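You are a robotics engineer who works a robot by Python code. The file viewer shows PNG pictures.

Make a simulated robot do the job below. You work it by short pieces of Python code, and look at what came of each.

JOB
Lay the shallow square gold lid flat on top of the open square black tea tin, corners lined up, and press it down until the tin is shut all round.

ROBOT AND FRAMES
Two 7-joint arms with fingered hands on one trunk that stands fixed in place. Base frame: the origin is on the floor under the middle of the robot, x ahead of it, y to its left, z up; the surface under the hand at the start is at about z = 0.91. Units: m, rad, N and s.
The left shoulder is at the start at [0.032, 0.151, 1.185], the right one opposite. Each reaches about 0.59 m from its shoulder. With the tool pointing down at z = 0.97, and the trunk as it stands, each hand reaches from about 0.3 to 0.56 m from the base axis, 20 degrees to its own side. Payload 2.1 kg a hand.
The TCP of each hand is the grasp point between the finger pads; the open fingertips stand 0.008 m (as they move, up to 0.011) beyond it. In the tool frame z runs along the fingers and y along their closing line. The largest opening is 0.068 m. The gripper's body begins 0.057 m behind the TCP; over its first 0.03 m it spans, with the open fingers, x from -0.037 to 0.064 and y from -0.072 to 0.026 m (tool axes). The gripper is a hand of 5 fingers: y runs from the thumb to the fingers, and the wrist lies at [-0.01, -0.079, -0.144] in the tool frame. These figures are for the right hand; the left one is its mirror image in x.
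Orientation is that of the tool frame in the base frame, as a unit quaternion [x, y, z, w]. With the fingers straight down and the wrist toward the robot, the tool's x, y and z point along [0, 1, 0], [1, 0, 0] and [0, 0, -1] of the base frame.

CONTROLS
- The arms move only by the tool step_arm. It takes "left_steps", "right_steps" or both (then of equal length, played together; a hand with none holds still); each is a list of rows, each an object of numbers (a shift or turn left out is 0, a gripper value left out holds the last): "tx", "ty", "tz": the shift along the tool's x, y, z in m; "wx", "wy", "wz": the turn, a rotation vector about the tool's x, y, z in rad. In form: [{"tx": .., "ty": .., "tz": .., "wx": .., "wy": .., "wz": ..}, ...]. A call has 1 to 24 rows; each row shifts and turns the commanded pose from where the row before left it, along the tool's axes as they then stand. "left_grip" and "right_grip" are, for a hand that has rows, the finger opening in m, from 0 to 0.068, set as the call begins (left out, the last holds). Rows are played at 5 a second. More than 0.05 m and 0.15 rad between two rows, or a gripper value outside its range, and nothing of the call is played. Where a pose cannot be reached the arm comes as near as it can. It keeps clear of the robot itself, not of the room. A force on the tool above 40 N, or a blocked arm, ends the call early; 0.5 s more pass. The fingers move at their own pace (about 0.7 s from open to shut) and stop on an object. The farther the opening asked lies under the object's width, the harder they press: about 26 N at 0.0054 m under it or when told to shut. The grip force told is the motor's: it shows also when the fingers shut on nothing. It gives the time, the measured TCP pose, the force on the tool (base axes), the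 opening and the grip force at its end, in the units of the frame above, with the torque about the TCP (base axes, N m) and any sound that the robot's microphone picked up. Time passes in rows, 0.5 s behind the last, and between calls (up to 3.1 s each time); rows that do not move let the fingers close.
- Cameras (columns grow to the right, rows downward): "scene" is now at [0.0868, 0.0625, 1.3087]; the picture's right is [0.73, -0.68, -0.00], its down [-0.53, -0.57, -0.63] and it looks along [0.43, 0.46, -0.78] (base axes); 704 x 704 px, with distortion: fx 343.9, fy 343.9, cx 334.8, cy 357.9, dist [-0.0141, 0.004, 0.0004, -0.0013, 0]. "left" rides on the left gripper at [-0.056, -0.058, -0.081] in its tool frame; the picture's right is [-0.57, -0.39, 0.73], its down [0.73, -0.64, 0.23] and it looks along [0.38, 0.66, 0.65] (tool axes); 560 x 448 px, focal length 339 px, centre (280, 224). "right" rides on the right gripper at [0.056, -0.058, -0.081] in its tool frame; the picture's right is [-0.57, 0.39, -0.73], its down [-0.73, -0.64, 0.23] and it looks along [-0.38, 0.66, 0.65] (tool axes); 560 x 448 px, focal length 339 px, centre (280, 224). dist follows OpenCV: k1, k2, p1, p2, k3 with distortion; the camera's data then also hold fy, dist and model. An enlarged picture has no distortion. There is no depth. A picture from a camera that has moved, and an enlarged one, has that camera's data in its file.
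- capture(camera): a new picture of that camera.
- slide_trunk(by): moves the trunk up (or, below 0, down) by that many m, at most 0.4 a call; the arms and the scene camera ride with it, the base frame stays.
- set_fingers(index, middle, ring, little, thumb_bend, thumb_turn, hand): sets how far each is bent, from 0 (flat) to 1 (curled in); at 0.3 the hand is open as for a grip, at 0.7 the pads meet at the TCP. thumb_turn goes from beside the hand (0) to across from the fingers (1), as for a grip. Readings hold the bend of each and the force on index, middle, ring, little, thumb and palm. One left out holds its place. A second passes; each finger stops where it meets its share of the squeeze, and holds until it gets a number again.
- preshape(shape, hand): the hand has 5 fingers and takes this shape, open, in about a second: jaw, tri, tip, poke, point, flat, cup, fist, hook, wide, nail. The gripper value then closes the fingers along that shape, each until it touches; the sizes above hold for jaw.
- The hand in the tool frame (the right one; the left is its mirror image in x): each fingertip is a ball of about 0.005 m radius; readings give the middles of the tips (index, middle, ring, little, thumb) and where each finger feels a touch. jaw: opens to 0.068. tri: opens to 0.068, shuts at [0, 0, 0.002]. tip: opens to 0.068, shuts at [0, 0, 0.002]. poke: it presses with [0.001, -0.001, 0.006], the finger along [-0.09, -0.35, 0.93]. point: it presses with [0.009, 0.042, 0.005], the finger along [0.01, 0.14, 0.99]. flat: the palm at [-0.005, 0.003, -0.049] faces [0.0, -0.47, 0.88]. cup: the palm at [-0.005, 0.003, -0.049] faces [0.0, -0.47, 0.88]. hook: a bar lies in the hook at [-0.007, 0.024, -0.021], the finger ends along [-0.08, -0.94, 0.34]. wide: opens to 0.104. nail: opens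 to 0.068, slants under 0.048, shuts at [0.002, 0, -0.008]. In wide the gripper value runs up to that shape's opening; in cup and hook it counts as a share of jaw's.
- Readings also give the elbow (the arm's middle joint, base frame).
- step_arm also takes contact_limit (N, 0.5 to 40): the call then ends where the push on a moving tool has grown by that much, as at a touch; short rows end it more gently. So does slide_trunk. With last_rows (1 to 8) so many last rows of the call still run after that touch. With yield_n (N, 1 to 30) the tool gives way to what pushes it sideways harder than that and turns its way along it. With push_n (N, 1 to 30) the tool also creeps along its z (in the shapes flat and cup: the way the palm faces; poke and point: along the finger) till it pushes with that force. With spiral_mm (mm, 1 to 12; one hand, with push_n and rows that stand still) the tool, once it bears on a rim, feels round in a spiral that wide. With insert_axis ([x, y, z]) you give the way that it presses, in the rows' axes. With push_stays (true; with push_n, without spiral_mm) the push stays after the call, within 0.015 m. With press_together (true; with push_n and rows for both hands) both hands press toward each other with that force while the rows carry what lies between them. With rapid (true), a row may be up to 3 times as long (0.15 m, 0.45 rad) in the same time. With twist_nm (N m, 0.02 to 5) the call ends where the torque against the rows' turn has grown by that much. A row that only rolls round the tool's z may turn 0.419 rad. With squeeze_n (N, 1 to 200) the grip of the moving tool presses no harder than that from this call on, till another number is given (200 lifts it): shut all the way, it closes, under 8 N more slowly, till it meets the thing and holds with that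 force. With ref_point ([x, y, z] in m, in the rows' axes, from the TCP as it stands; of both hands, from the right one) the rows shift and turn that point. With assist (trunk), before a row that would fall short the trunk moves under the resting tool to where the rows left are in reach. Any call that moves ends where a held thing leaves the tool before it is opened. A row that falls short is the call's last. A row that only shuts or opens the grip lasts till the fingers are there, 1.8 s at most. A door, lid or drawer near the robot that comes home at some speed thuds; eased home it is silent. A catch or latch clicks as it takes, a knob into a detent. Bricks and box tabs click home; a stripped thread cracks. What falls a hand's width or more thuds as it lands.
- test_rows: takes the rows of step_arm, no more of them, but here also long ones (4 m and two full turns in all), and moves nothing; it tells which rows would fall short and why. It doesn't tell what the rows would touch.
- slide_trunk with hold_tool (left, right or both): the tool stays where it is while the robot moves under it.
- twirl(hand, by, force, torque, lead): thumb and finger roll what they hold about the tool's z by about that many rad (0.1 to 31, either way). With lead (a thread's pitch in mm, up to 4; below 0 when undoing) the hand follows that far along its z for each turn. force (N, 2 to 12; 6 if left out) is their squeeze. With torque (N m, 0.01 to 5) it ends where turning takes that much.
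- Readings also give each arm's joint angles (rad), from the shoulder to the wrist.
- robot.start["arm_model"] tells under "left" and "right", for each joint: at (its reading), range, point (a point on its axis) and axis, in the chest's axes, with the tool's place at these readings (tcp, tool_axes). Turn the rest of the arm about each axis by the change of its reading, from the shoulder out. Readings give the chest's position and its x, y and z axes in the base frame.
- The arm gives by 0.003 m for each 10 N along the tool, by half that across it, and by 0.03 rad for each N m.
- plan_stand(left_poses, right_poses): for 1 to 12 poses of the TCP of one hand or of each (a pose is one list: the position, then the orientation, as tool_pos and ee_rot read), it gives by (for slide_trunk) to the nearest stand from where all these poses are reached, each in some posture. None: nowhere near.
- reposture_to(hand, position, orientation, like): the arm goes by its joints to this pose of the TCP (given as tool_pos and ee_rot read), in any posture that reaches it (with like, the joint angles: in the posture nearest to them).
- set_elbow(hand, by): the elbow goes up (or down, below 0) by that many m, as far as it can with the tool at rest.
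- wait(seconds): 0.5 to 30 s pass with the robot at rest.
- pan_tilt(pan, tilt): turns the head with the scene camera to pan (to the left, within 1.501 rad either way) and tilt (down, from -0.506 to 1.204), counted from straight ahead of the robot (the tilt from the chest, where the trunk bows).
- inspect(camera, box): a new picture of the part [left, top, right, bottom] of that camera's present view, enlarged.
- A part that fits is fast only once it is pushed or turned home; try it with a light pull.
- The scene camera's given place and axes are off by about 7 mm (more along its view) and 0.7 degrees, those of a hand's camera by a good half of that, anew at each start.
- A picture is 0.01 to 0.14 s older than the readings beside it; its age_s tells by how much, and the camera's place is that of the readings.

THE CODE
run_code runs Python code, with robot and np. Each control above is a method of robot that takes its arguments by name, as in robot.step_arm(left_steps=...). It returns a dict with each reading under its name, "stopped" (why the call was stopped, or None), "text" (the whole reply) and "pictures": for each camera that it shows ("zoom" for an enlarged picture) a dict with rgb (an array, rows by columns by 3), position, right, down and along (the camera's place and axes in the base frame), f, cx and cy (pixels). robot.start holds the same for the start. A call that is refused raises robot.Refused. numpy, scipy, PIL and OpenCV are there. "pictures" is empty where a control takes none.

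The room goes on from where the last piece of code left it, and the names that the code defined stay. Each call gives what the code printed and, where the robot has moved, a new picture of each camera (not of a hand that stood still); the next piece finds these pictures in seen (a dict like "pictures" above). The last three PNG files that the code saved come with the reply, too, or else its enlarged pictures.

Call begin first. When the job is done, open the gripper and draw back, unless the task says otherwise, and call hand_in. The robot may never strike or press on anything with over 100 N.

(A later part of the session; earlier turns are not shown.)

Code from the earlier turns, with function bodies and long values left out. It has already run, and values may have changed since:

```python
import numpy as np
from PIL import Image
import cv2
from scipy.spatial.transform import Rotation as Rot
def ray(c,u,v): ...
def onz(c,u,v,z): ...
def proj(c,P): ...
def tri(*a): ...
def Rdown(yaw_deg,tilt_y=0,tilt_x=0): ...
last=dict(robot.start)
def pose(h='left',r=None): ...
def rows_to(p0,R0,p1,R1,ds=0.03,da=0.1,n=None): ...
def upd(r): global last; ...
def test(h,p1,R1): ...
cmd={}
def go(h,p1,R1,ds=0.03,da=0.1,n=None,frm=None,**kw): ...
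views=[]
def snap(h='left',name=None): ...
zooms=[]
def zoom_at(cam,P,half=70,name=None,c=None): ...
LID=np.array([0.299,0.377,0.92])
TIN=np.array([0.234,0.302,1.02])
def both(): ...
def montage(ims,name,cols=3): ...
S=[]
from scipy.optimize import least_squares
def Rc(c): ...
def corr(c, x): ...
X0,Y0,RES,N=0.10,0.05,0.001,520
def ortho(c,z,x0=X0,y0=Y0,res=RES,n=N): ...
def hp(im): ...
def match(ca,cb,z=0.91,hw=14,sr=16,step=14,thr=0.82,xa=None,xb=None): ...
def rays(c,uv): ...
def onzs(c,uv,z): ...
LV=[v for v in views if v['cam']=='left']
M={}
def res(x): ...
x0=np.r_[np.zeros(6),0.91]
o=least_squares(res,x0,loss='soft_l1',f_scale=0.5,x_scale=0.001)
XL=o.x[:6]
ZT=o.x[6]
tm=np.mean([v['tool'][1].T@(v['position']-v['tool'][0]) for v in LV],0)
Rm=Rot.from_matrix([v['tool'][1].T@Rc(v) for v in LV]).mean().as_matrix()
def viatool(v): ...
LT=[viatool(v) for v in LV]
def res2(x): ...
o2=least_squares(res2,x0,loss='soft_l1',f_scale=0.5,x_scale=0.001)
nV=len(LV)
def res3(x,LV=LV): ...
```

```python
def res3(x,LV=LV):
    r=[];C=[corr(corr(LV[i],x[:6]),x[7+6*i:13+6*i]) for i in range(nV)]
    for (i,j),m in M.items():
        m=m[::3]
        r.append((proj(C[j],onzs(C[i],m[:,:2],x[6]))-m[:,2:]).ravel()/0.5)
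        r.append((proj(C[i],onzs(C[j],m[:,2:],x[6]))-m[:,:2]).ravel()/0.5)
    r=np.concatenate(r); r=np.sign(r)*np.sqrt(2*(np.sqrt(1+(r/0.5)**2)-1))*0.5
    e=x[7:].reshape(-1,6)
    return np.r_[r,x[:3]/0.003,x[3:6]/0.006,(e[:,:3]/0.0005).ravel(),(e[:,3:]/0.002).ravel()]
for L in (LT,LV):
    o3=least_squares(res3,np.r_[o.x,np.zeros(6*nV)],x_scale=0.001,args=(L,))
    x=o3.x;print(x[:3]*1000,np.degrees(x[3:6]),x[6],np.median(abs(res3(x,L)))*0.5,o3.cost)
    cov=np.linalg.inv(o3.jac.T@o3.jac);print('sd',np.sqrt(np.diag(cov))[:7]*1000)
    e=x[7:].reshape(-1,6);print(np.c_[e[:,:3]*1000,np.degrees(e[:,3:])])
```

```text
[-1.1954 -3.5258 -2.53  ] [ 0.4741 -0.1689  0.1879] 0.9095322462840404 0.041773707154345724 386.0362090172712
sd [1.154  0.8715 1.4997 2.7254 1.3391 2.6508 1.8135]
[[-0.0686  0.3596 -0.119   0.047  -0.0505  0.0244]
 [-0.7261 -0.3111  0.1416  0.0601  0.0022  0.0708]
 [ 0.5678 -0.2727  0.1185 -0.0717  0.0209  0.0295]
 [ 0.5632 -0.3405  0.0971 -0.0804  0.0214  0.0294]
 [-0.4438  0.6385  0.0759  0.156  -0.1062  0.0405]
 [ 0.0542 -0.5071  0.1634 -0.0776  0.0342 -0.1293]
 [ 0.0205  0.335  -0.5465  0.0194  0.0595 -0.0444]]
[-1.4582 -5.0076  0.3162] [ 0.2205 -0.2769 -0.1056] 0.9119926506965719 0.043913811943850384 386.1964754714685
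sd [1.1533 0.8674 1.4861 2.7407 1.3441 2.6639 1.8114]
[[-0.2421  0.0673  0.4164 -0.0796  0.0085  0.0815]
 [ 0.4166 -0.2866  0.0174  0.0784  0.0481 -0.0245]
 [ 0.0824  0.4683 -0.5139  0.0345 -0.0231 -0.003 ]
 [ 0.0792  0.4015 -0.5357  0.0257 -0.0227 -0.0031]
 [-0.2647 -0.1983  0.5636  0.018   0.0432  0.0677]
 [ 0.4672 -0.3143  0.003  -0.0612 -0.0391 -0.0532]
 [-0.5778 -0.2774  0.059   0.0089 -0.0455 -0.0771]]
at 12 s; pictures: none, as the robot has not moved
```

```python
from scipy.ndimage import map_coordinates
XL=o3.x[:6].copy(); ZT=o3.x[6]; EV=o3.x[7:].reshape(-1,6)
def rsq(w,r,n=14,nc=5):
    pts=[];nor=[]
    h=w/2
    for k in range(4):
        a=k*np.pi/2;R=np.array([[np.cos(a),-np.sin(a)],[np.sin(a),np.cos(a)]])
        for t in np.linspace(-(h-r),h-r,n): pts.append(R@[h,t]);nor.append(R@[1,0])
        for b in np.linspace(0,np.pi/2,nc+2)[1:-1]:
            u=np.array([np.cos(b),np.sin(b)]);pts.append(R@(np.array([h-r,h-r])+r*u));nor.append(R@u)
    return np.array(pts),np.array(nor)
def ring(cx,cy,z,yaw,w,r,**k):
    p,n=rsq(w,r,**k);R=Rot.from_rotvec([0,0,yaw]).as_matrix()
    return np.c_[p,np.zeros(len(p))]@R.T+[cx,cy,z],np.c_[n,np.zeros(len(p))]@R.T
def draw(c,rings,cols=[(0,255,0),(255,0,0),(0,128,255),(255,0,255)],sc=1):
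    im=c['rgb'].copy()
    if sc!=1: im=cv2.resize(im,None,fx=sc,fy=sc,interpolation=cv2.INTER_CUBIC)
    for P,col in zip(rings,cols*5):
        for u,v in proj(c,P):
            if abs(u)<3000 and abs(v)<3000: cv2.circle(im,(int(round((u+.5)*sc-.5)),int(round((v+.5)*sc-.5))),1,col,-1)
    return im
# corrected zooms for views 3..6
ZL=[corr(corr(S[k][1],XL),EV[3+k]) for k in range(4)]
ZTn=[corr(corr(S[k][2],XL),EV[3+k]) for k in range(4)]
def edges(c,P,Nn,sr,feat,sign=1):
    uv=proj(c,P);n=proj(c,P+Nn*0.001)-uv
    T=np.roll(uv,-1,0)-np.roll(uv,1,0);T/=np.linalg.norm(T,axis=1)[:,None]
    nn=np.c_[T[:,1],-T[:,0]];nn*=np.sign((nn*n).sum(1))[:,None]
    t=np.arange(-sr,sr+.01,0.25)
    pts=uv[:,None]+nn[:,None]*t[None,:,None]
    pr=map_coordinates(feat,[pts[...,1],pts[...,0]],order=1,mode='nearest')
    g=np.gradient(pr,axis=1)*sign*4
    k=g.argmax(1);H,W=feat.shape
    e=pts[np.arange(len(k)),k]
    ok=(k>0)&(k<len(t)-1)&(e[:,0]>3)&(e[:,0]<W-4)&(e[:,1]>3)&(e[:,1]<H-4)
    return e,nn,ok,g.max(1)
def gray(c,s=1.0): return cv2.GaussianBlur(np.log(20+cv2.cvtColor(c['rgb'],cv2.COLOR_RGB2GRAY).astype(np.float32)),(0,0),s)
q=np.array([0.234,0.305,1.02,np.radians(57.6),0.069,0.011])
for sr in (22,14,8,5,4):
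    P,Nn=ring(*q);E=[edges(c,P,Nn,sr,gray(c)) for c in ZTn]
    def rr(q):
        P,_=ring(*q)
        return np.concatenate([(((proj(c,P)-e)*nn).sum(1))[ok&(g>0.04)] for c,(e,nn,ok,g) in zip(ZTn,E)])
    oo=least_squares(rr,q,loss='cauchy',f_scale=sr/5,x_scale=0.001);q=oo.x
    print(q,np.degrees(q[3]),np.median(abs(rr(q))))
QT=q.copy()
montage([draw(c,[ring(*QT)[0]]) for c in ZTn],'m.png',2)
```

```text
[0.2343 0.3055 1.0239 1.0103 0.0708 0.0145] 57.8832748534143 0.4829262536773794
[0.2343 0.3055 1.0238 1.0091 0.0709 0.0145] 57.81464804444541 0.4216234880104557
[0.2343 0.3055 1.0238 1.0092 0.0709 0.0146] 57.82274800412447 0.4321999824307057
[0.2344 0.3055 1.0237 1.0092 0.0709 0.0147] 57.82537636584659 0.4259266726745462
[0.2344 0.3055 1.0237 1.0095 0.0709 0.0148] 57.84045245971503 0.4192567182643949
at 12 s; pictures: m.png
```

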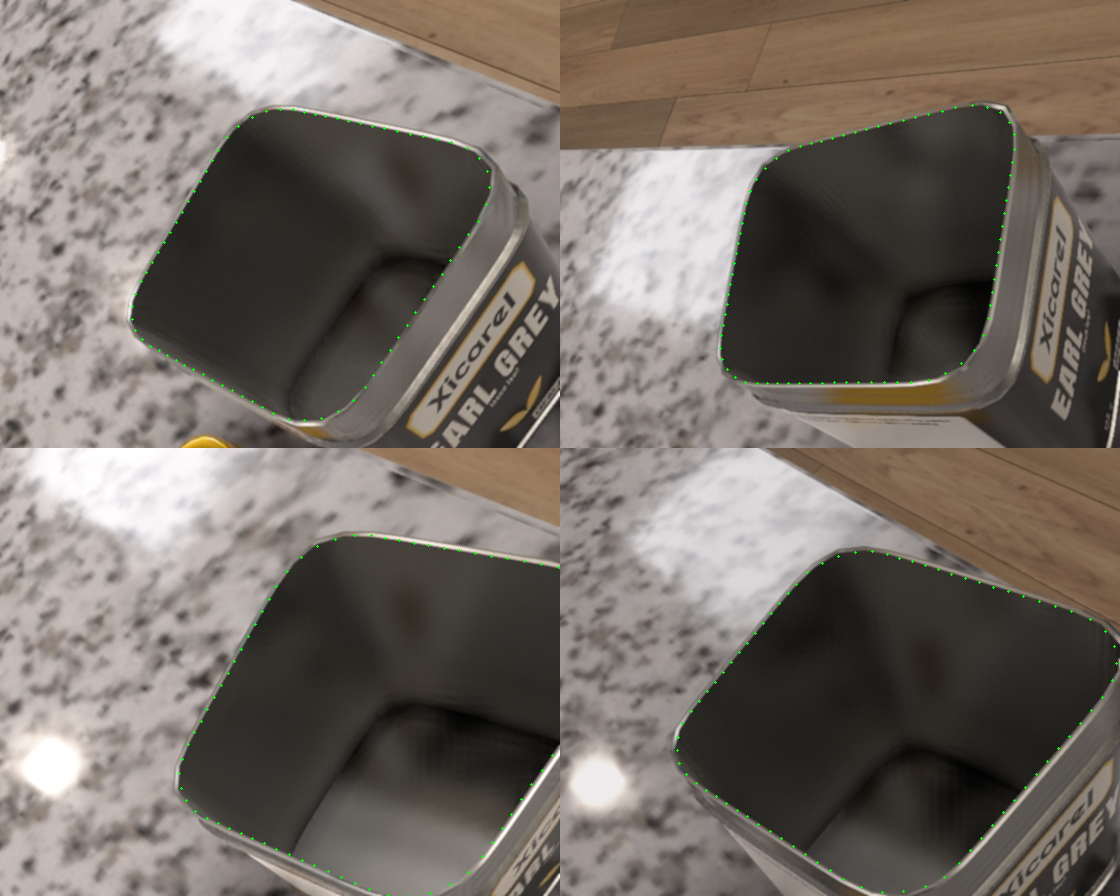

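```python
def goldmask(c):
    im=c['rgb'].astype(np.float32)
    f=((im[...,0]+im[...,1])/2-im[...,2])/((im[...,0]+im[...,1])/2+15)
    m=((f>0.38)&(im[...,1]>0.55*im[...,0])).astype(np.uint8)
    n,l,st,_=cv2.connectedComponentsWithStats(m);k=1+st[1:,4].argmax()
    return (l==k).astype(np.uint8)
def support(pts,D): return (pts@D.T).max(0)
ang=np.linspace(0,2*np.pi,120,endpoint=False);D=np.c_[np.cos(ang),np.sin(ang)]
def lidrings(q):
    cx,cy,yaw,zt,w1,w2,r,zb=q
    return [ring(cx,cy,zt,yaw,w1,r,n=8,nc=8)[0],ring(cx,cy,zb,yaw,w2,r+(w2-w1)/2,n=8,nc=8)[0]]
sup=[]
for c in ZL:
    m=goldmask(c);ys,xs=np.nonzero(m);pts=np.c_[xs,ys];k=(pts@D.T).argmax(0)
    sup.append((support(pts,D)+0.4,(pts[k,1]<445)&(pts[k,1]>2)))
def rl(q):
    P=np.vstack(lidrings(q))
    return np.r_[np.concatenate([(support(proj(c,P),D)-s)[ok] for c,(s,ok) in zip(ZL,sup)]),(q[7]-ZT-0.001)/0.0003]
ol=least_squares(rl,[0.299,0.377,np.radians(44.5),0.925,0.074,0.076,0.015,ZT+0.001],loss='soft_l1',f_scale=1,x_scale=0.001)
QL=ol.x;print(QL,np.degrees(QL[2]),np.median(abs(rl(QL))))
montage([draw(c,lidrings(QL)) for c in ZL],'m.png',2)
# tin side profile overlay
zs=zoom_at('scene',TIN+[0,0,-0.045],65)
R_=[ring(*QT)[0]]
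Image.fromarray(draw(zs,R_)).save('s.png')
```

```text
[0.3042 0.3749 0.7856 0.9282 0.0746 0.0758 0.0124 0.9114] 45.00900799347305 0.4232553624292308
at 12 s; pictures: m.png, s.png
```

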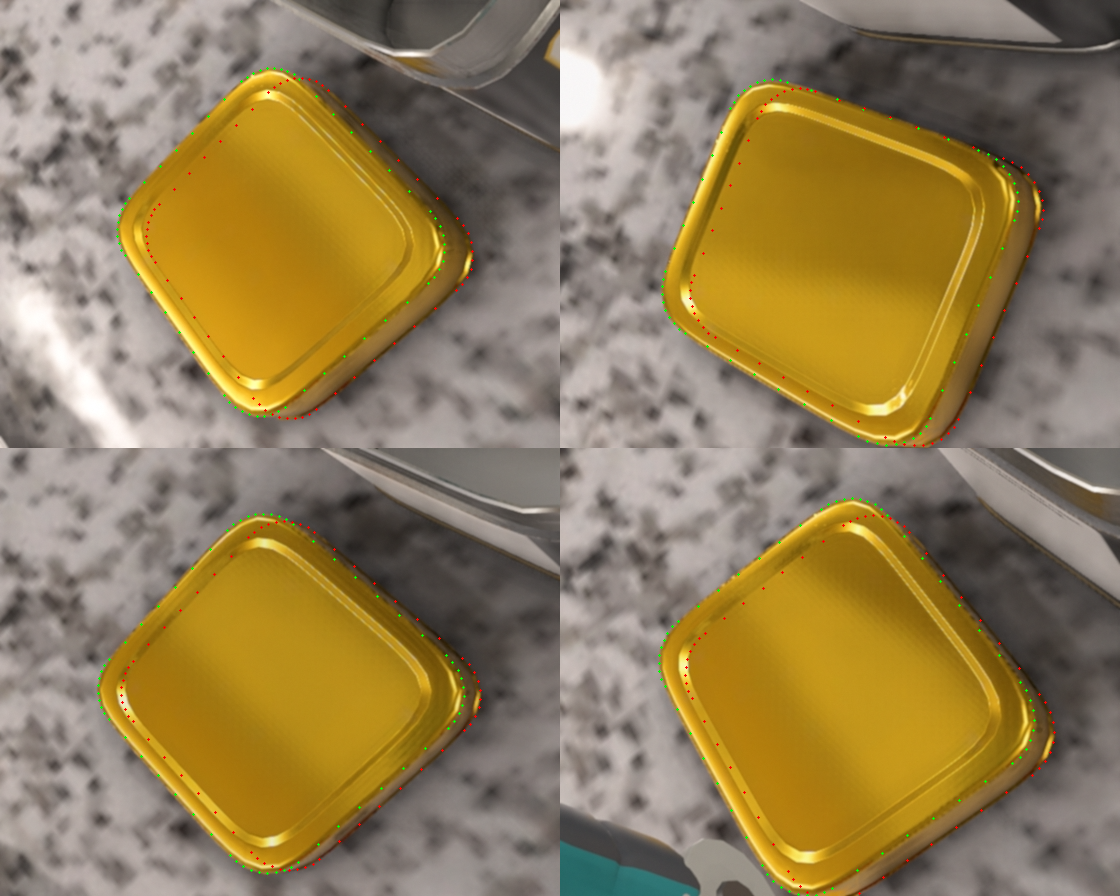

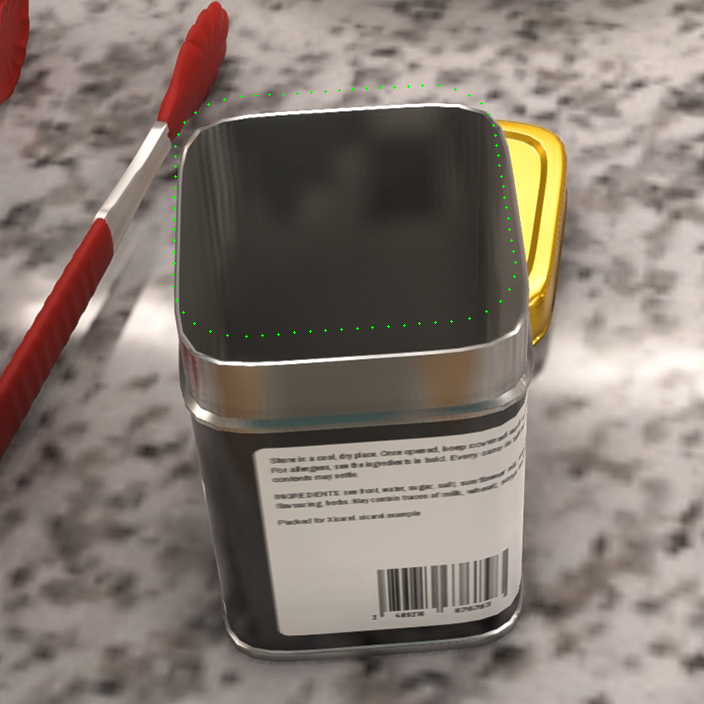

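```python
go('left',[0.3042,0.3749,1.08],Rdown(-45))
r=upd(robot.preshape(shape='wide',hand='left'))
print(r['left_width'],r['left_bend'],np.array(r['left_fingertips']))
for g in (0.09,0.075,0.068,0.095):
    r=upd(robot.step_arm(left_steps=[{}]*2,left_grip=g))
    print(g,r['left_width'],r['left_bend']);print(np.array(r['left_fingertips']))
c=snap('left');cc=corr(c,XL);p,R=pose()
tips=np.array(r['left_fingertips'])@R.T+p
Image.fromarray(draw(cc,[tips]+lidrings(QL)+[ring(*QT)[0]],sc=2)).save('a.png')
z=zoom_at('scene',p+[0,0,0.04],110,'s.png')
```

```text
left at [0.3031 0.3747 1.0789] err mm [-1.1 -0.2 -1.1] rot err deg [-0.4493  0.1861  0.178 ] F [-0.6, -0.6, 0.6] elbow [0.0599, 0.3687, 1.1945]
0.1029 [0.12, 0.15, 0.13, 0.02, 0.0, 1.0] [[-0.0036  0.0564 -0.0091]
 [ 0.0073  0.0561 -0.0096]
 [ 0.0176  0.0553 -0.0101]
 [ 0.0291  0.0502 -0.0229]
 [ 0.0009 -0.0544 -0.01  ]]
0.09 0.0889 [0.2, 0.21, 0.18, 0.11, 0.0, 1.0]
[[-0.0038  0.0495 -0.0044]
 [ 0.0074  0.05   -0.0041]
 [ 0.0181  0.0504 -0.0074]
 [ 0.0284  0.0464 -0.0185]
 [-0.0004 -0.0485 -0.0056]]
0.075 0.0741 [0.3, 0.28, 0.26, 0.25, 0.38, 0.98]
[[-0.0041  0.0398  0.0009]
 [ 0.0071  0.0409  0.0011]
 [ 0.0182  0.0435 -0.0016]
 [ 0.0277  0.0401 -0.0141]
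 [-0.0002 -0.0395  0.0004]]
0.068 0.0649 [0.31, 0.3, 0.3, 0.31, 0.35, 0.97]
[[-0.004   0.0383  0.0019]
 [ 0.0071  0.0385  0.0027]
 [ 0.0185  0.0386  0.    ]
 [ 0.0285  0.0369 -0.0132]
 [-0.0008 -0.0391  0.0017]]
0.095 0.0957 [0.17, 0.19, 0.16, 0.04, 0.0, 1.0]
[[-0.0033  0.0515 -0.0073]
 [ 0.0073  0.0521 -0.0059]
 [ 0.017   0.0522 -0.0081]
 [ 0.0299  0.0494 -0.0215]
 [ 0.0006 -0.0522 -0.007 ]]
at 19 s; pictures: scene, left, a.png, s.png
```

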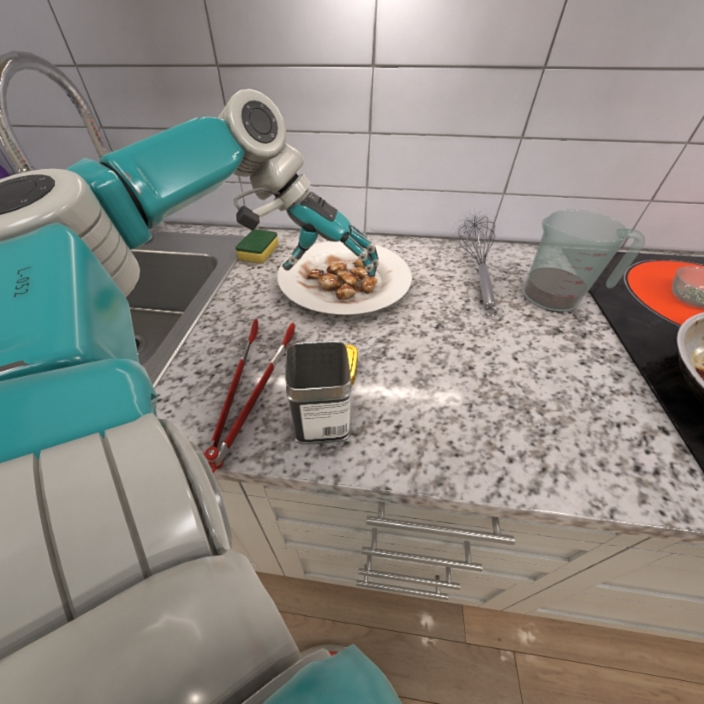

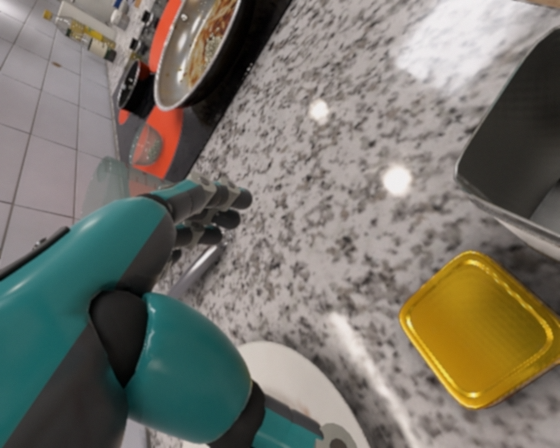

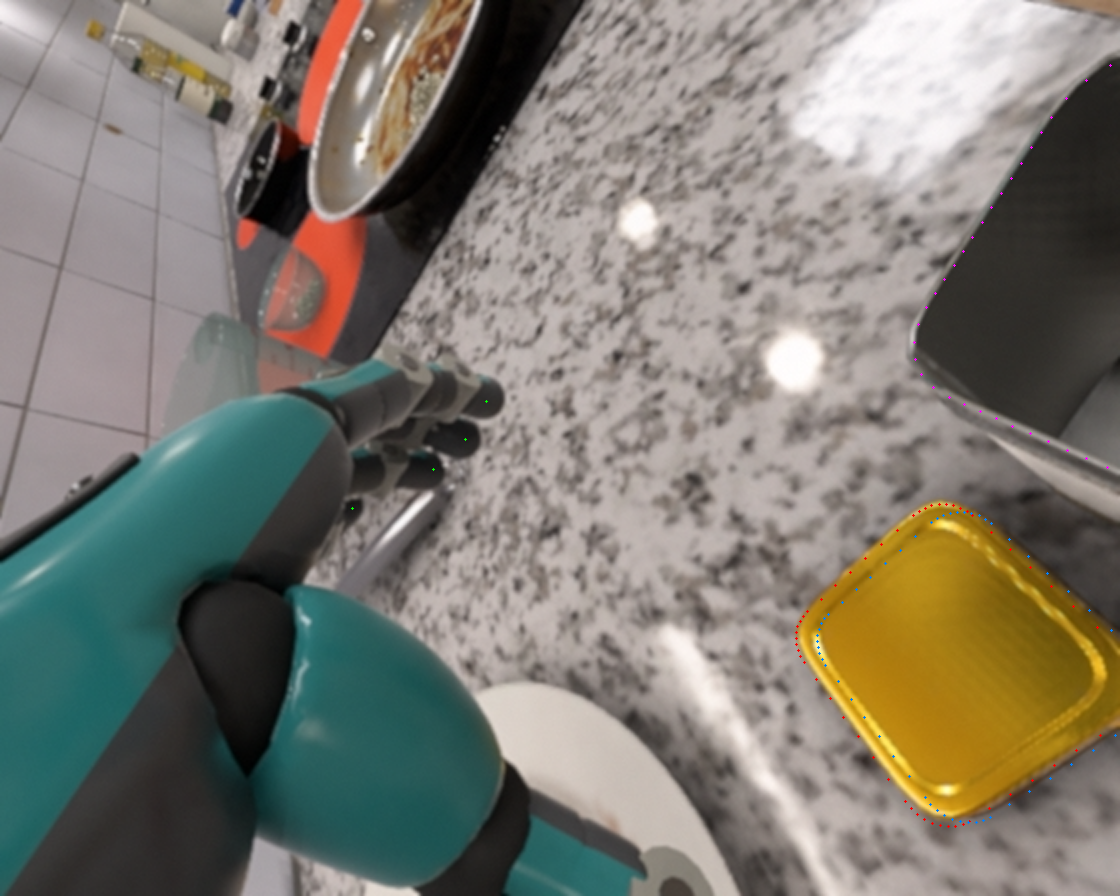

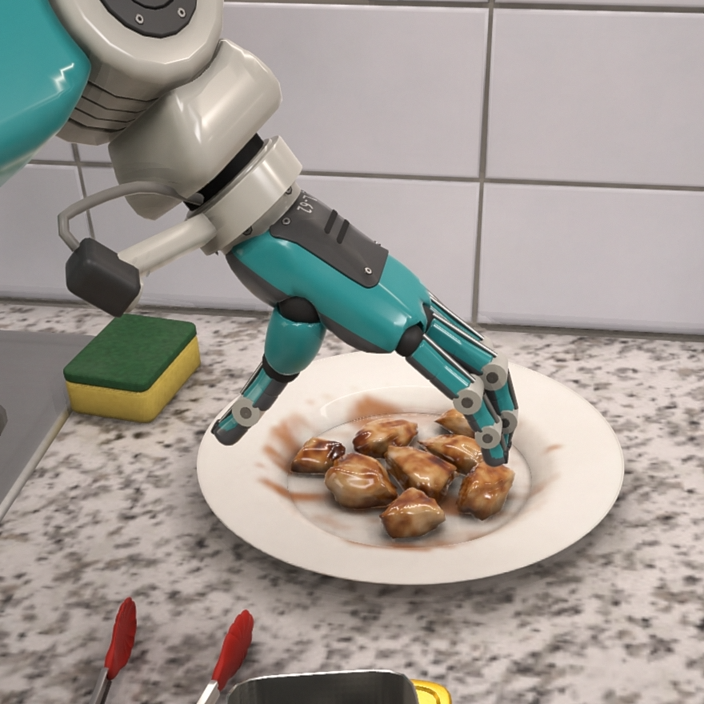

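```python
RG=Rdown(-45,-6,0)
go('left',[0.3042,0.3749,1.06],RG,left_grip=0.079)
r=upd(robot.step_arm(left_steps=[{}]*2))
print(r['left_width'],r['left_bend']);print(np.array(r['left_fingertips']))
p,R=pose()
z=zoom_at('scene',p+[0,0,0.02],70,'s.png')
for pp,RR in (([0.3042,0.3749,0.919],RG),([0.2344,0.3055,1.05],Rdown(-32.2,-6)),([0.2344,0.3055,1.015],Rdown(-32.2,-6))):
    print(test('left',pp,RR))
print(last['left_joint angles'])
```

```text
left at [0.3055 0.376  1.0601] err mm [1.3 1.1 0.1] rot err deg [ 0.4708  0.0185 -0.4139] F [0.4, -0.2, 0.7] elbow [0.0732, 0.3631, 1.2144]
0.0777 [0.3, 0.27, 0.24, 0.22, 0.37, 0.98]
[[-0.0046  0.0395  0.0006]
 [ 0.0064  0.0427 -0.0001]
 [ 0.0172  0.0454 -0.0031]
 [ 0.0283  0.0422 -0.0168]
 [ 0.     -0.0393  0.0003]]
left hand would fall short: row 3 (row 3: joint 1, 5 at its end (1 is at the shoulder); short by 0.025 m and 0.0 rad; another posture of the arm reaches the last pose; with assist the robot looks for a place from which the rows are in reach)
left fingertips at the last pose, as now bent (base frame): [[0.33, 0.344, 0.92], [0.339, 0.35, 0.919], [0.348, 0.357, 0.921], [0.354, 0.367, 0.934], [0.276, 0.403, 0.92]]
every row is in reach
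left fingertips at the last pose, as now bent (base frame): [[0.267, 0.281, 1.052], [0.275, 0.289, 1.05], [0.282, 0.298, 1.052], [0.286, 0.309, 1.065], [0.201, 0.326, 1.051]]
every row is in reach
left fingertips at the last pose, as now bent (base frame): [[0.267, 0.281, 1.017], [0.275, 0.289, 1.015], [0.282, 0.298, 1.017], [0.286, 0.309, 1.03], [0.201, 0.326, 1.016]]
[-0.405, 1.742, 0.344, 1.223, 2.381, -1.3, -1.15]
at 21 s; pictures: scene, left, s.png
```

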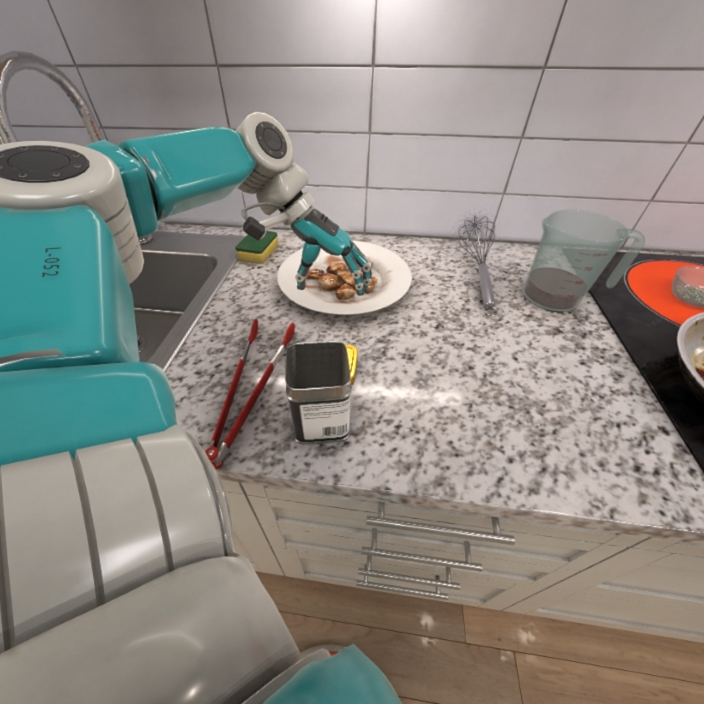

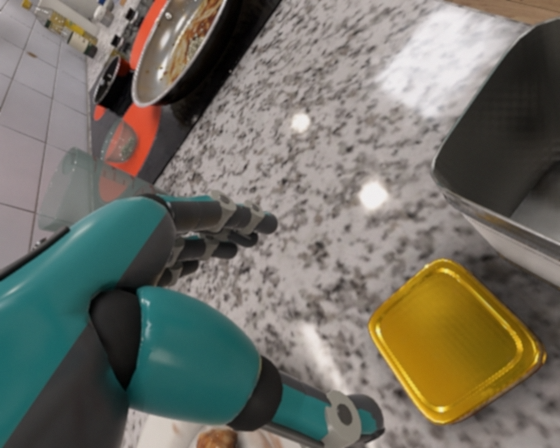

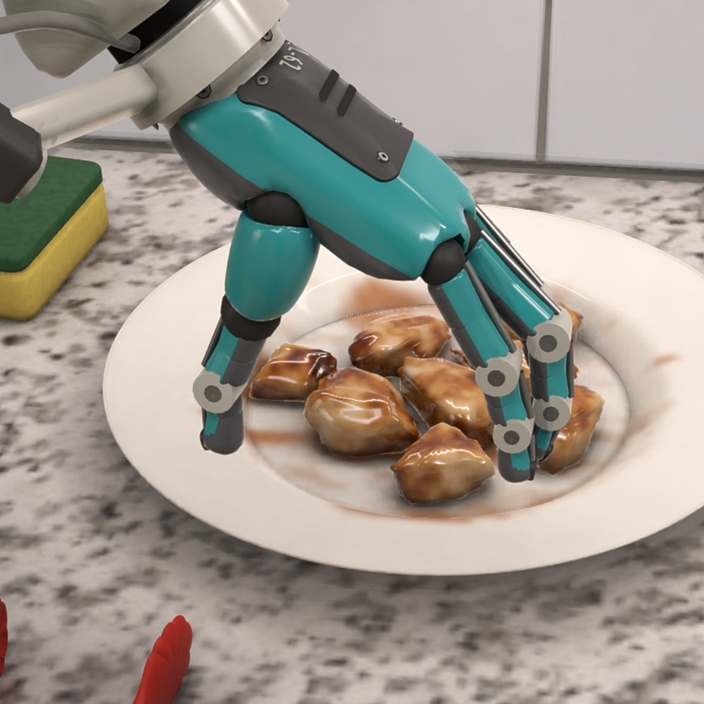

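```python
r=upd(robot.set_elbow(hand='left',by=-0.08))
print(r['stopped'],r['left_elbow'],r['left_joint angles'],r['left_tool_pos'])
for pp,RR in (([0.3042,0.3749,0.917],RG),([0.2344,0.3055,1.05],Rdown(-32.2,-6))):
    print(test('left',pp,RR))
q=Rot.from_matrix(RG).as_quat().tolist()
print(robot.plan_stand(left_poses=[[0.3042,0.3749,0.917]+q])['text'])
```

```text
None [0.0712, 0.3653, 1.2014] [-0.635, 1.681, 0.686, 1.223, 2.262, -1.363, -1.093] [0.3024, 0.3751, 1.0595]
left hand would fall short: row 3 (row 3: joint 1, 5 at its end (1 is at the shoulder); short by 0.025 m and 0.0 rad; another posture of the arm reaches the last pose; with assist the robot looks for a place from which the rows are in reach)
left fingertips at the last pose, as now bent (base frame): [[0.334, 0.343, 0.92], [0.343, 0.35, 0.919], [0.351, 0.357, 0.92], [0.357, 0.367, 0.932], [0.275, 0.408, 0.92]]
every row is in reach
left fingertips at the last pose, as now bent (base frame): [[0.271, 0.28, 1.053], [0.278, 0.289, 1.052], [0.285, 0.298, 1.053], [0.288, 0.309, 1.066], [0.199, 0.33, 1.054]]
by: -0.1
at 22 s; pictures: scene
```

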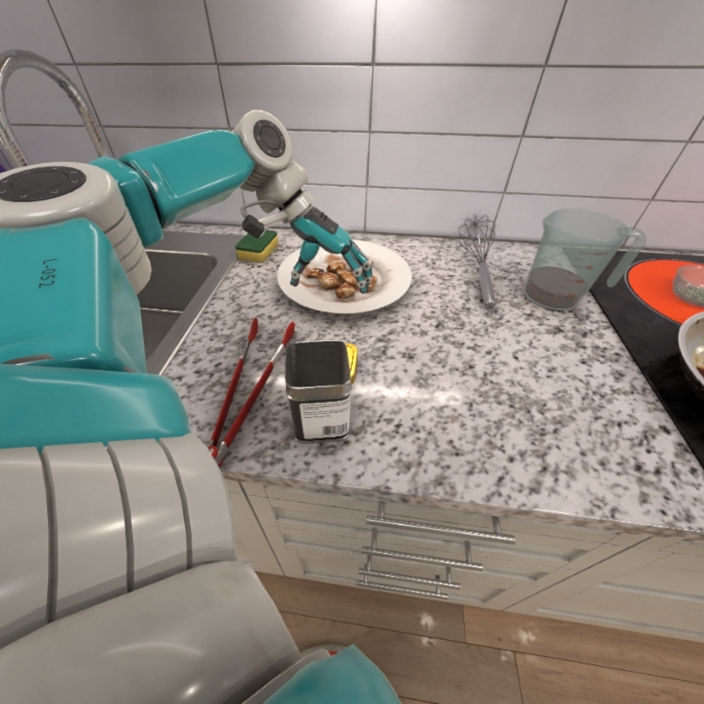

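```python
AM=robot.start['arm_model']
def fk(h,qj,chest=None):
    a=AM[h];R=np.eye(3);t=np.zeros(3);pts=[]
    for i in range(7):
        pt=np.array(a['point'][i]);ax=np.array(a['axis'][i]);ax=ax/np.linalg.norm(ax)
        pts.append(R@pt+t)
        Ri=Rot.from_rotvec(ax*(qj[i]-a['at'][i])).as_matrix()
        t=R@(pt-Ri@pt)+t;R=R@Ri
    p=R@np.array(a['tcp'])+t;Rt=R@np.array(a['tool_axes']).T
    cp,cR=chest if chest is not None else (np.array(last['chest position']),np.array(last['chest axes']).T)
    return cR@p+cp,cR@Rt,np.array(pts)@cR.T+cp
p,R,pts=fk('left',last['left_joint angles']);print(p,pose()[0],np.degrees(Rot.from_matrix(R@pose()[1].T).as_rotvec()))
def ik(h,p1,R1,q0,chest=None,w=1e-3):
    rg=np.array(AM[h]['range'])
    def f(qj):
        p,R,_=fk(h,qj,chest)
        return np.r_[(p-p1)*10,Rot.from_matrix(R@R1.T).as_rotvec(),w*(qj-q0)]
    o=least_squares(f,np.clip(q0,rg[:,0]+.01,rg[:,1]-.01),bounds=(rg[:,0],rg[:,1]))
    return o.x,np.linalg.norm(o.fun[:6]),np.minimum(o.x-rg[:,0],rg[:,1]-o.x).min()
rng=np.random.default_rng(0);rg=np.array(AM['left']['range'])
for dz in (0,-0.05,-0.1):
    ch=(np.array(last['chest position'])+[0,0,dz],np.array(last['chest axes']).T)
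    print('dz',dz)
    out=[]
    for k in range(14):
        q0=rng.uniform(rg[:,0],rg[:,1]) if k else np.array(last['left_joint angles'])
        qj,e,m=ik('left',np.array([0.3042,0.3749,0.918]),RG,q0,ch)
        if e<0.003: print(k,qj.round(2),round(m,2),fk('left',qj,ch)[2][3])
upd(robot.pan_tilt(pan=0.3,tilt=1.2))
```

```text
[0.2985 0.373  1.0628] [0.3024 0.3751 1.0595] [ 0.1386 -0.2352  0.0945]
dz 0
2 [ 1.74  0.68  2.57  0.94 -1.89 -1.3  -2.25] 0.0 [0.195  0.2983 1.1773]
3 [ 1.58  0.53  2.25  0.94 -1.49 -1.51 -2.28] 0.31 [0.2092 0.2786 1.1563]
5 [ 0.69  0.55  0.84  0.94 -2.65  1.92  1.58] 0.09 [0.1505 0.2813 1.0495]
6 [1.74 0.68 2.57 0.94 1.25 1.3  0.89] 0.0 [0.195  0.2983 1.1774]
10 [ 0.44  1.06 -0.17  0.94  1.69 -1.4  -1.3 ] 0.61 [0.0968 0.339  1.088 ]
11 [ 0.99  1.29 -1.33  0.94 -0.77  1.1   1.69] 0.9 [0.1027 0.3539 1.1361]
dz -0.05
0 [-1.14  1.8   0.68  1.09  2.64 -1.07 -1.45] 0.01 [0.0992 0.3598 1.1356]
5 [-1.15  1.79  0.68  1.09  2.64 -1.07 -1.45] 0.0 [0.0991 0.3598 1.1354]
6 [ 2.06  1.33 -2.57  1.1  -0.45  1.05  1.66] 0.0 [0.1012 0.3591 1.1391]
7 [1.5  0.38 1.78 1.1  2.05 1.86 0.93] 0.14 [0.224  0.2536 1.1001]
8 [-0.93  2.19 -0.24  1.09 -2.7  -1.05 -1.95] 0.17 [0.1475 0.3319 1.1771]
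10 [ 0.49  0.89  0.32  1.09  1.26 -1.77 -1.17] 0.24 [0.1086 0.3254 1.0217]
13 [1.92 0.58 2.34 1.1  1.3  1.41 0.88] 0.22 [0.2031 0.285  1.1633]
dz -0.1
0 [-0.86  1.73  0.65  1.16  2.43 -1.21 -1.26] 0.3 [0.0847 0.3634 1.0959]
1 [-0.88  1.73  0.68  1.16 -0.72  1.21  1.89] 0.28 [0.0844 0.3636 1.0949]
2 [ 0.66  0.84  0.45  1.16 -2.05  2.01  2.04] 0.0 [0.1289 0.3208 0.9808]
3 [-1.15  1.7   1.04  1.16 -0.81  1.25  1.93] 0.0 [0.0825 0.3644 1.086 ]
4 [-0.85  1.74  0.64  1.16 -0.7   1.21  1.88] 0.3 [0.0847 0.3634 1.0962]
5 [-0.6   1.88  0.15  1.16 -0.4   1.12  1.73] 0.56 [0.0945 0.3575 1.1209]
6 [ 1.83  0.4   1.92  1.16 -1.49 -1.76 -2.25] 0.25 [0.2223 0.2568 1.1117]
9 [-0.83  2.43 -0.61  1.16  0.78  1.24  1.09] 0.14 [0.1655 0.3048 1.1631]
11 [ 1.3   1.46 -1.29  1.16  2.19 -1.32 -1.15] 0.68 [0.081  0.3646 1.0715]
12 [-0.66  2.2  -0.32  1.16 -2.86 -1.1  -1.8 ] 0.0 [0.1302 0.332  1.1568]
at 23 s; pictures: scene
```

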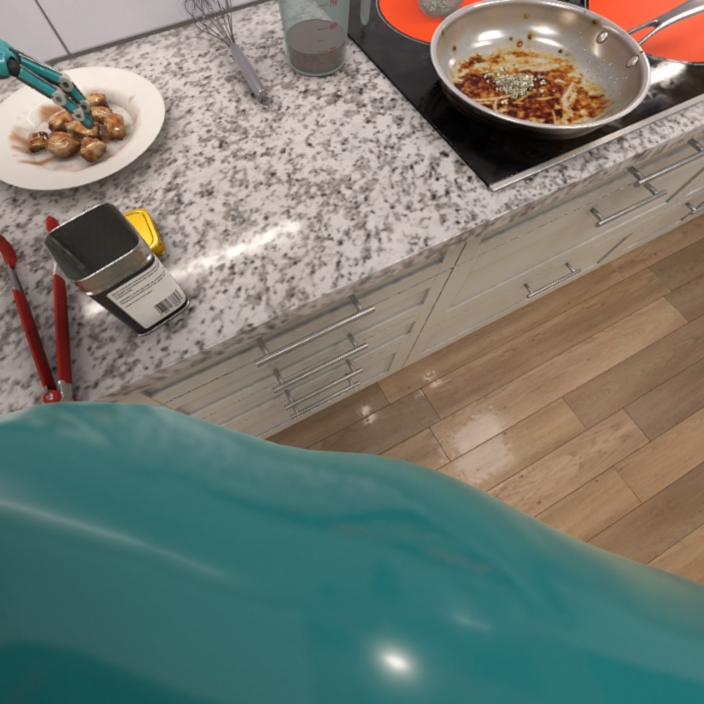

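```python
upd(robot.pan_tilt(pan=0.92,tilt=0.8))
qg,e,m=ik('left',np.array([0.3042,0.3749,0.918]),RG,np.array([0.44,1.06,-0.17,0.94,1.69,-1.4,-1.3]))
qq=qg
for zz in (0.95,1.0,1.05,1.10):
    qq,e,m=ik('left',np.array([0.3042,0.3749,zz]),RG,qq);print(zz,qq.round(2),e,m,fk('left',qq)[2][3])
qh=qq
qt,e,m=ik('left',np.array([0.2344,0.3055,1.015]),Rdown(-32.2,-6),qq);print('tin',qt.round(2),e,m,fk('left',qt)[2][3])
go('left',[0.3042,0.3749,1.10],RG)
q0=np.array(last['left_joint angles']);print(q0)
for t in np.linspace(0,1,7):
    p,R,pts=fk('left',q0+(qh-q0)*t);print(p,pts[3],pts[5])
```

```text
0.95 [ 0.42  1.13 -0.13  1.05  1.73 -1.44 -1.2 ] 4.567166254878048e-07 0.5659682102107351 [0.09   0.3468 1.1009]
1.0 [ 0.48  1.22 -0.11  1.14  1.76 -1.53 -1.08] 2.252286687310905e-07 0.4781934220048132 [0.0867 0.3547 1.121 ]
1.05 [ 0.66  1.26 -0.14  1.16  1.75 -1.66 -0.98] 7.683578964685632e-07 0.3433222773775406 [0.0922 0.3575 1.1381]
1.1 [ 0.97  1.23 -0.22  1.11  1.66 -1.85 -0.9 ] 1.422352238075641e-06 0.15627366802801168 [0.1086 0.3547 1.1536]
tin [ 0.99  1.96 -1.25  2.03  2.2  -0.74 -0.74] 3.7198965826266543e-06 0.48344874267118376 [-0.0115  0.3616  1.2231]
left at [0.3062 0.3765 1.1012] err mm [2.  1.6 1.2] rot err deg [-0.1479  0.3944  0.2129] F [0.2, -0.1, -0.1] elbow [0.0831, 0.363, 1.2161]
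[-0.565  1.758  0.71   1.14   2.286 -1.477 -1.042]
[0.3018 0.3731 1.1038] [0.081  0.3619 1.216 ] [0.2634 0.4464 1.2459]
[0.2818 0.3956 1.1059] [0.0648 0.3663 1.2061] [0.2375 0.4649 1.2484]
[0.2686 0.4072 1.1006] [0.0568 0.3686 1.191 ] [0.2212 0.4767 1.242 ]
[0.2648 0.409  1.0924] [0.058  0.3686 1.1746] [0.2171 0.4811 1.2323]
[0.2711 0.4026 1.0866] [0.0683 0.3663 1.1606] [0.2253 0.4779 1.2255]
[0.2853 0.3904 1.0881] [0.0862 0.3616 1.1528] [0.2432 0.4669 1.2274]
[0.3042 0.3749 1.1   ] [0.1086 0.3547 1.1536] [0.2658 0.4486 1.242 ]
at 26 s; pictures: scene, left
```

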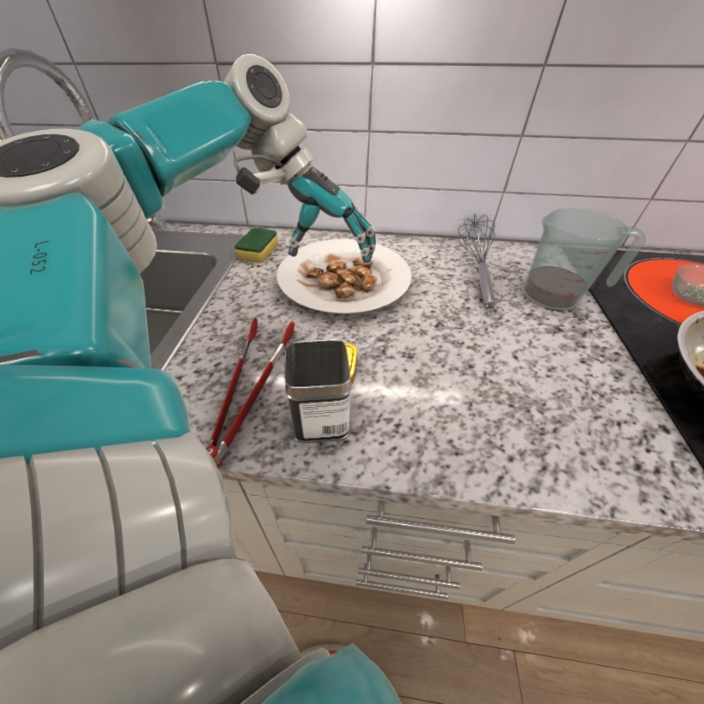

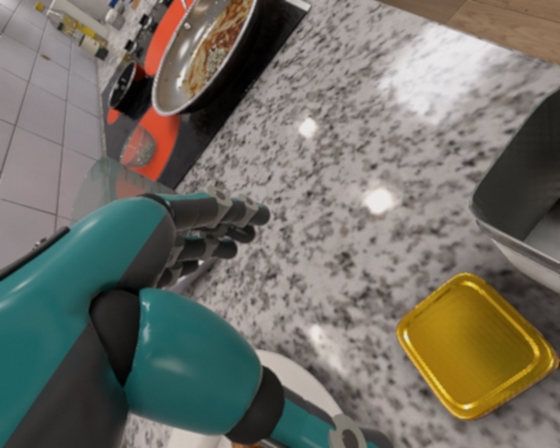

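```python
PG=np.array([0.3042,0.3749,1.09])
r=upd(robot.reposture_to(hand='left',position=PG.tolist(),orientation=Rot.from_matrix(RG).as_quat().tolist(),like=[0.6,1.25,-0.05,1.13,1.7,-1.75,-0.93]))
print(r['stopped'],r['left_joint angles'],r['left_tool_pos'],r['left_elbow'],r['left_width'])
cmd['left']=(PG.copy(),RG.copy())
def mv(h,p1,R1=None,**kw):
    if R1 is None: R1=cmd[h][1]
    r=go(h,p1,R1,frm=cmd[h],**kw)
    cmd[h]=(np.array(p1,float),R1.copy()) if not r['stopped'] else pose(h)
    return r
def testpath(h,wps):
    p0,R0=cmd[h];rows=[]
    for p,R in wps:
        rows+=rows_to(p0,R0,np.array(p),R,ds=0.045,da=0.14);p0,R0=np.array(p),R
    return robot.test_rows(**{h+'_steps':rows})['text']
RT=Rdown(-32.2,-6)
print(testpath('left',[([0.3042,0.3749,0.917],RG),([0.3042,0.3749,1.06],RG),([0.2344,0.3055,1.06],RT),([0.2344,0.3055,1.01],RT)]))
```

```text
None [-1.173, 1.689, 1.517, 1.166, 2.101, -1.585, -0.956] [0.304, 0.375, 1.0893] [0.081, 0.3664, 1.1853] 0.0779
left hand would fall short: row 4 (row 4: joint 1, 5 at its end (1 is at the shoulder); short by 0.009 m and 0.0 rad; another posture of the arm reaches the last pose; with assist the robot looks for a place from which the rows are in reach)
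left fingertips at the last pose, as now bent (base frame): [[0.269, 0.279, 1.012], [0.275, 0.288, 1.01], [0.282, 0.297, 1.011], [0.286, 0.308, 1.024], [0.196, 0.33, 1.012]]
at 29 s; pictures: scene, left
```

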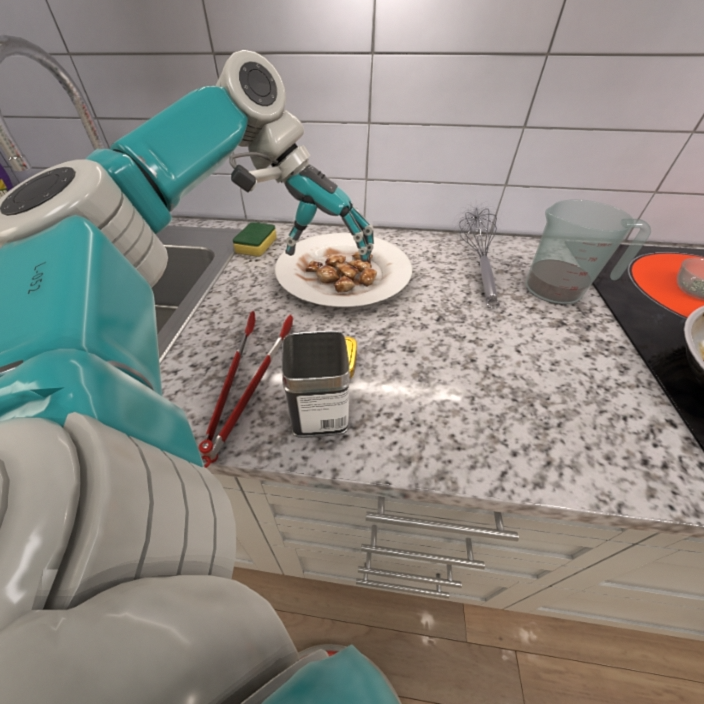

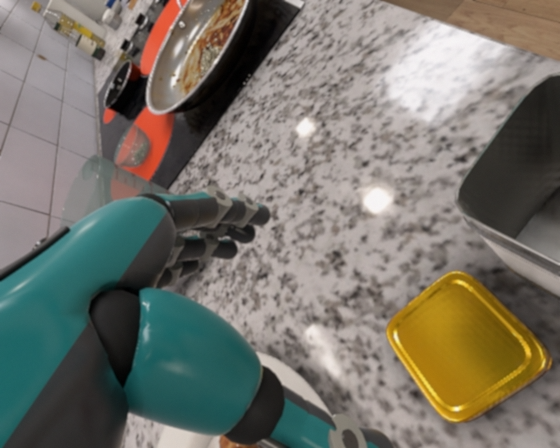

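```python
print(r['text'])
r=upd(robot.wait(seconds=0.5)); print(r['left_joint angles'],r['chest position'])
```

```text
clock: 28.8
left_tool_pos: [0.304, 0.375, 1.0893]
left_ee_rot: [0.922, 0.382, -0.052, 0.02]
left_wrist_force: [0.3, 0.4, 0.5]
left_torque: [0.02, 0.0, 0.01]
left_width: 0.0779
left_gripper_force: 0.1
left_shape: wide
left_bend: [0.27, 0.25, 0.24, 0.22, 0.06, 0.98]
left_finger forces: [0.0, 0.0, 0.0, 0.1, 0.0, 0.1]
left_fingertips: [[-0.0039, 0.0427, -0.0006], [0.0072, 0.0436, -0.0007], [0.0172, 0.0454, -0.0031], [0.0283, 0.0422, -0.0168], [-0.0002, -0.0453, -0.0021]]
left_joint angles: [-1.173, 1.689, 1.517, 1.166, 2.101, -1.585, -0.956]
left_elbow: [0.081, 0.3664, 1.1853]
right_tool_pos: [0.4326, 0.0154, 1.2034]
right_ee_rot: [0.706, 0.708, -0.001, 0.001]
right_wrist_force: [-0.1, 0.0, -0.5]
right_torque: [0.03, -0.02, -0.02]
right_width: 0.0679
right_gripper_force: 0.0
right_shape: jaw
right_bend: [0.3, 0.3, 0.3, 0.3, 0.3, 0.97]
right_finger forces: [0.0, 0.0, 0.0, 0.1, 0.1, 0.1]
right_fingertips: [[0.0034, 0.0373, 0.0009], [-0.0066, 0.0386, 0.0031], [-0.0174, 0.0394, 0.0004], [-0.0274, 0.0372, -0.0123], [-0.0002, -0.0388, 0.0006]]
right_joint angles: [2.063, 0.059, -1.368, 0.976, -1.855, 1.6, -2.251]
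right_elbow: [0.2323, -0.1395, 1.2623]
trunk travel left (down, up): [-0.405, 0.498]
chest position: [0.0172, 0.0033, 1.1678]
chest axes: [[0.9979, -0.0002, -0.0651], [0.0, 1.0, -0.0025], [0.0651, 0.0025, 0.9979]]
head pan, tilt: [0.918, 0.801]
[-1.171, 1.684, 1.517, 1.176, 2.098, -1.581, -0.951] [0.0172, 0.0033, 1.1678]
at 29 s; pictures: scene
```

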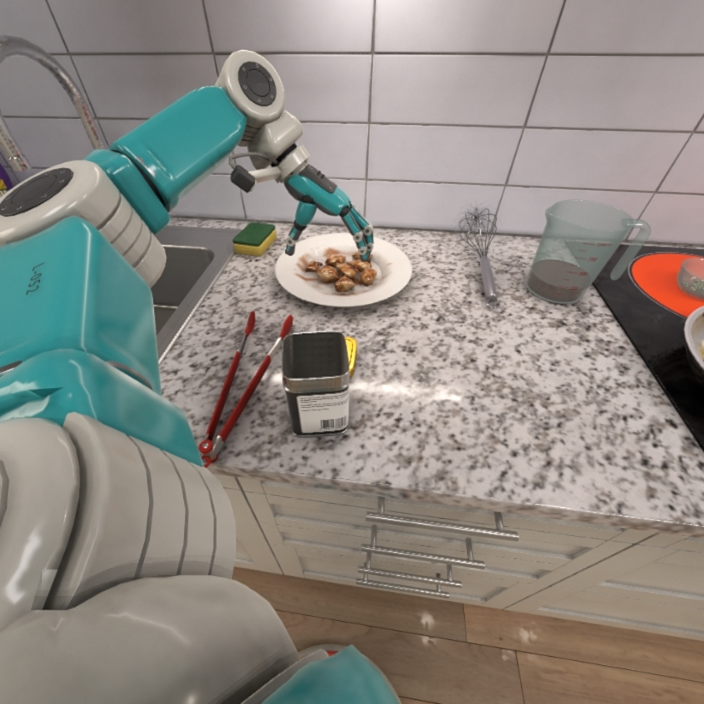

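```python
r=upd(robot.slide_trunk(by=-0.07,hold_tool='both'))
print(r['stopped'],r['left_joint angles'],r['left_tool_pos'],r['left_elbow'],r['chest position'],r['right_tool_pos'],r.get('sound'))
print(testpath('left',[([0.3042,0.3749,0.915],RG),([0.3042,0.3749,1.06],RG),([0.2344,0.3055,1.06],RT),([0.2344,0.3055,1.01],RT)]))
```

```text
None [-1.007, 1.772, 1.592, 1.065, 2.033, -1.773, -0.874] [0.3036, 0.373, 1.0911] [0.1015, 0.3598, 1.1449] [0.023, 0.0028, 1.1152] [0.4321, 0.0166, 1.2051] None
every row is in reach
left fingertips at the last pose, as now bent (base frame): [[0.269, 0.279, 1.012], [0.275, 0.288, 1.01], [0.282, 0.297, 1.011], [0.286, 0.308, 1.024], [0.196, 0.33, 1.012]]
at 31 s; pictures: scene
```

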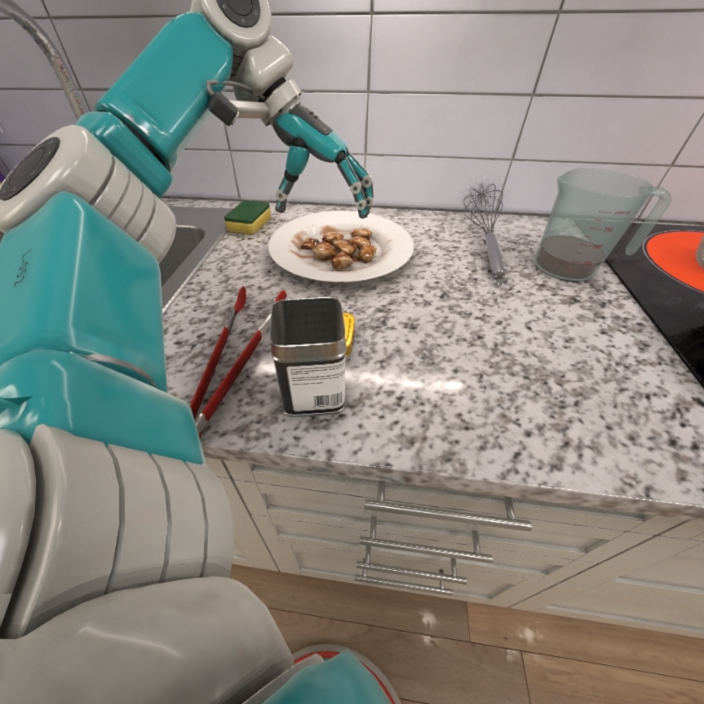

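```python
def st(h='left'):
    print('w',last[h+'_width'],'gf',last[h+'_gripper_force'],'ff',last[h+'_finger forces'],'F',last[h+'_wrist_force'],'T',last[h+'_torque'],'q',last[h+'_joint angles'],'snd',[l for l in last['text'].split('\n') if 'sound' in l or 'heard' in l])
mv('left',[0.3042,0.3749,1.03],left_grip=0.096,ds=0.02);st()
mv('left',[0.3042,0.3749,0.975],ds=0.01,contact_limit=4);st()
c=snap('left');cc=corr(c,XL);p,R=pose()
tips=np.array(last['left_fingertips'])@R.T+p
Image.fromarray(draw(cc,[tips]+lidrings(QL)+[ring(*QT)[0]],sc=2)).save('a.png')
z=zoom_at('scene',p+[-0.04,0,0.04],100,'s.png')
print(cc['position'])
```

```text
left at [0.3036 0.3755 1.0305] err mm [-0.6  0.6  0.5] rot err deg [-0.0604  0.183   0.2175] F [0.4, -0.4, 0.3] elbow [0.0788, 0.3661, 1.1291]
w 0.096 gf 0.1 ff [0.1, 0.0, 0.1, 0.1, 0.0, 0.0] F [0.4, -0.4, 0.3] T [0.01, 0.01, -0.02] q [-1.138, 1.653, 1.484, 1.215, 2.105, -1.559, -0.955] snd []
left at [0.3038 0.3766 0.9757] err mm [-0.4  1.7  0.7] rot err deg [-0.0604  0.183   0.2175] F [0.1, 0.4, 0.3] elbow [0.075, 0.3667, 1.1167]
w 0.096 gf 0.0 ff [0.0, 0.0, 0.0, 0.0, 0.0, 0.0] F [0.1, 0.4, 0.3] T [-0.02, 0.01, 0.01] q [-1.171, 1.62, 1.26, 1.253, 2.197, -1.351, -1.086] snd []
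[0.2311 0.3783 1.064 ]
at 35 s; pictures: scene, left, a.png, s.png
```

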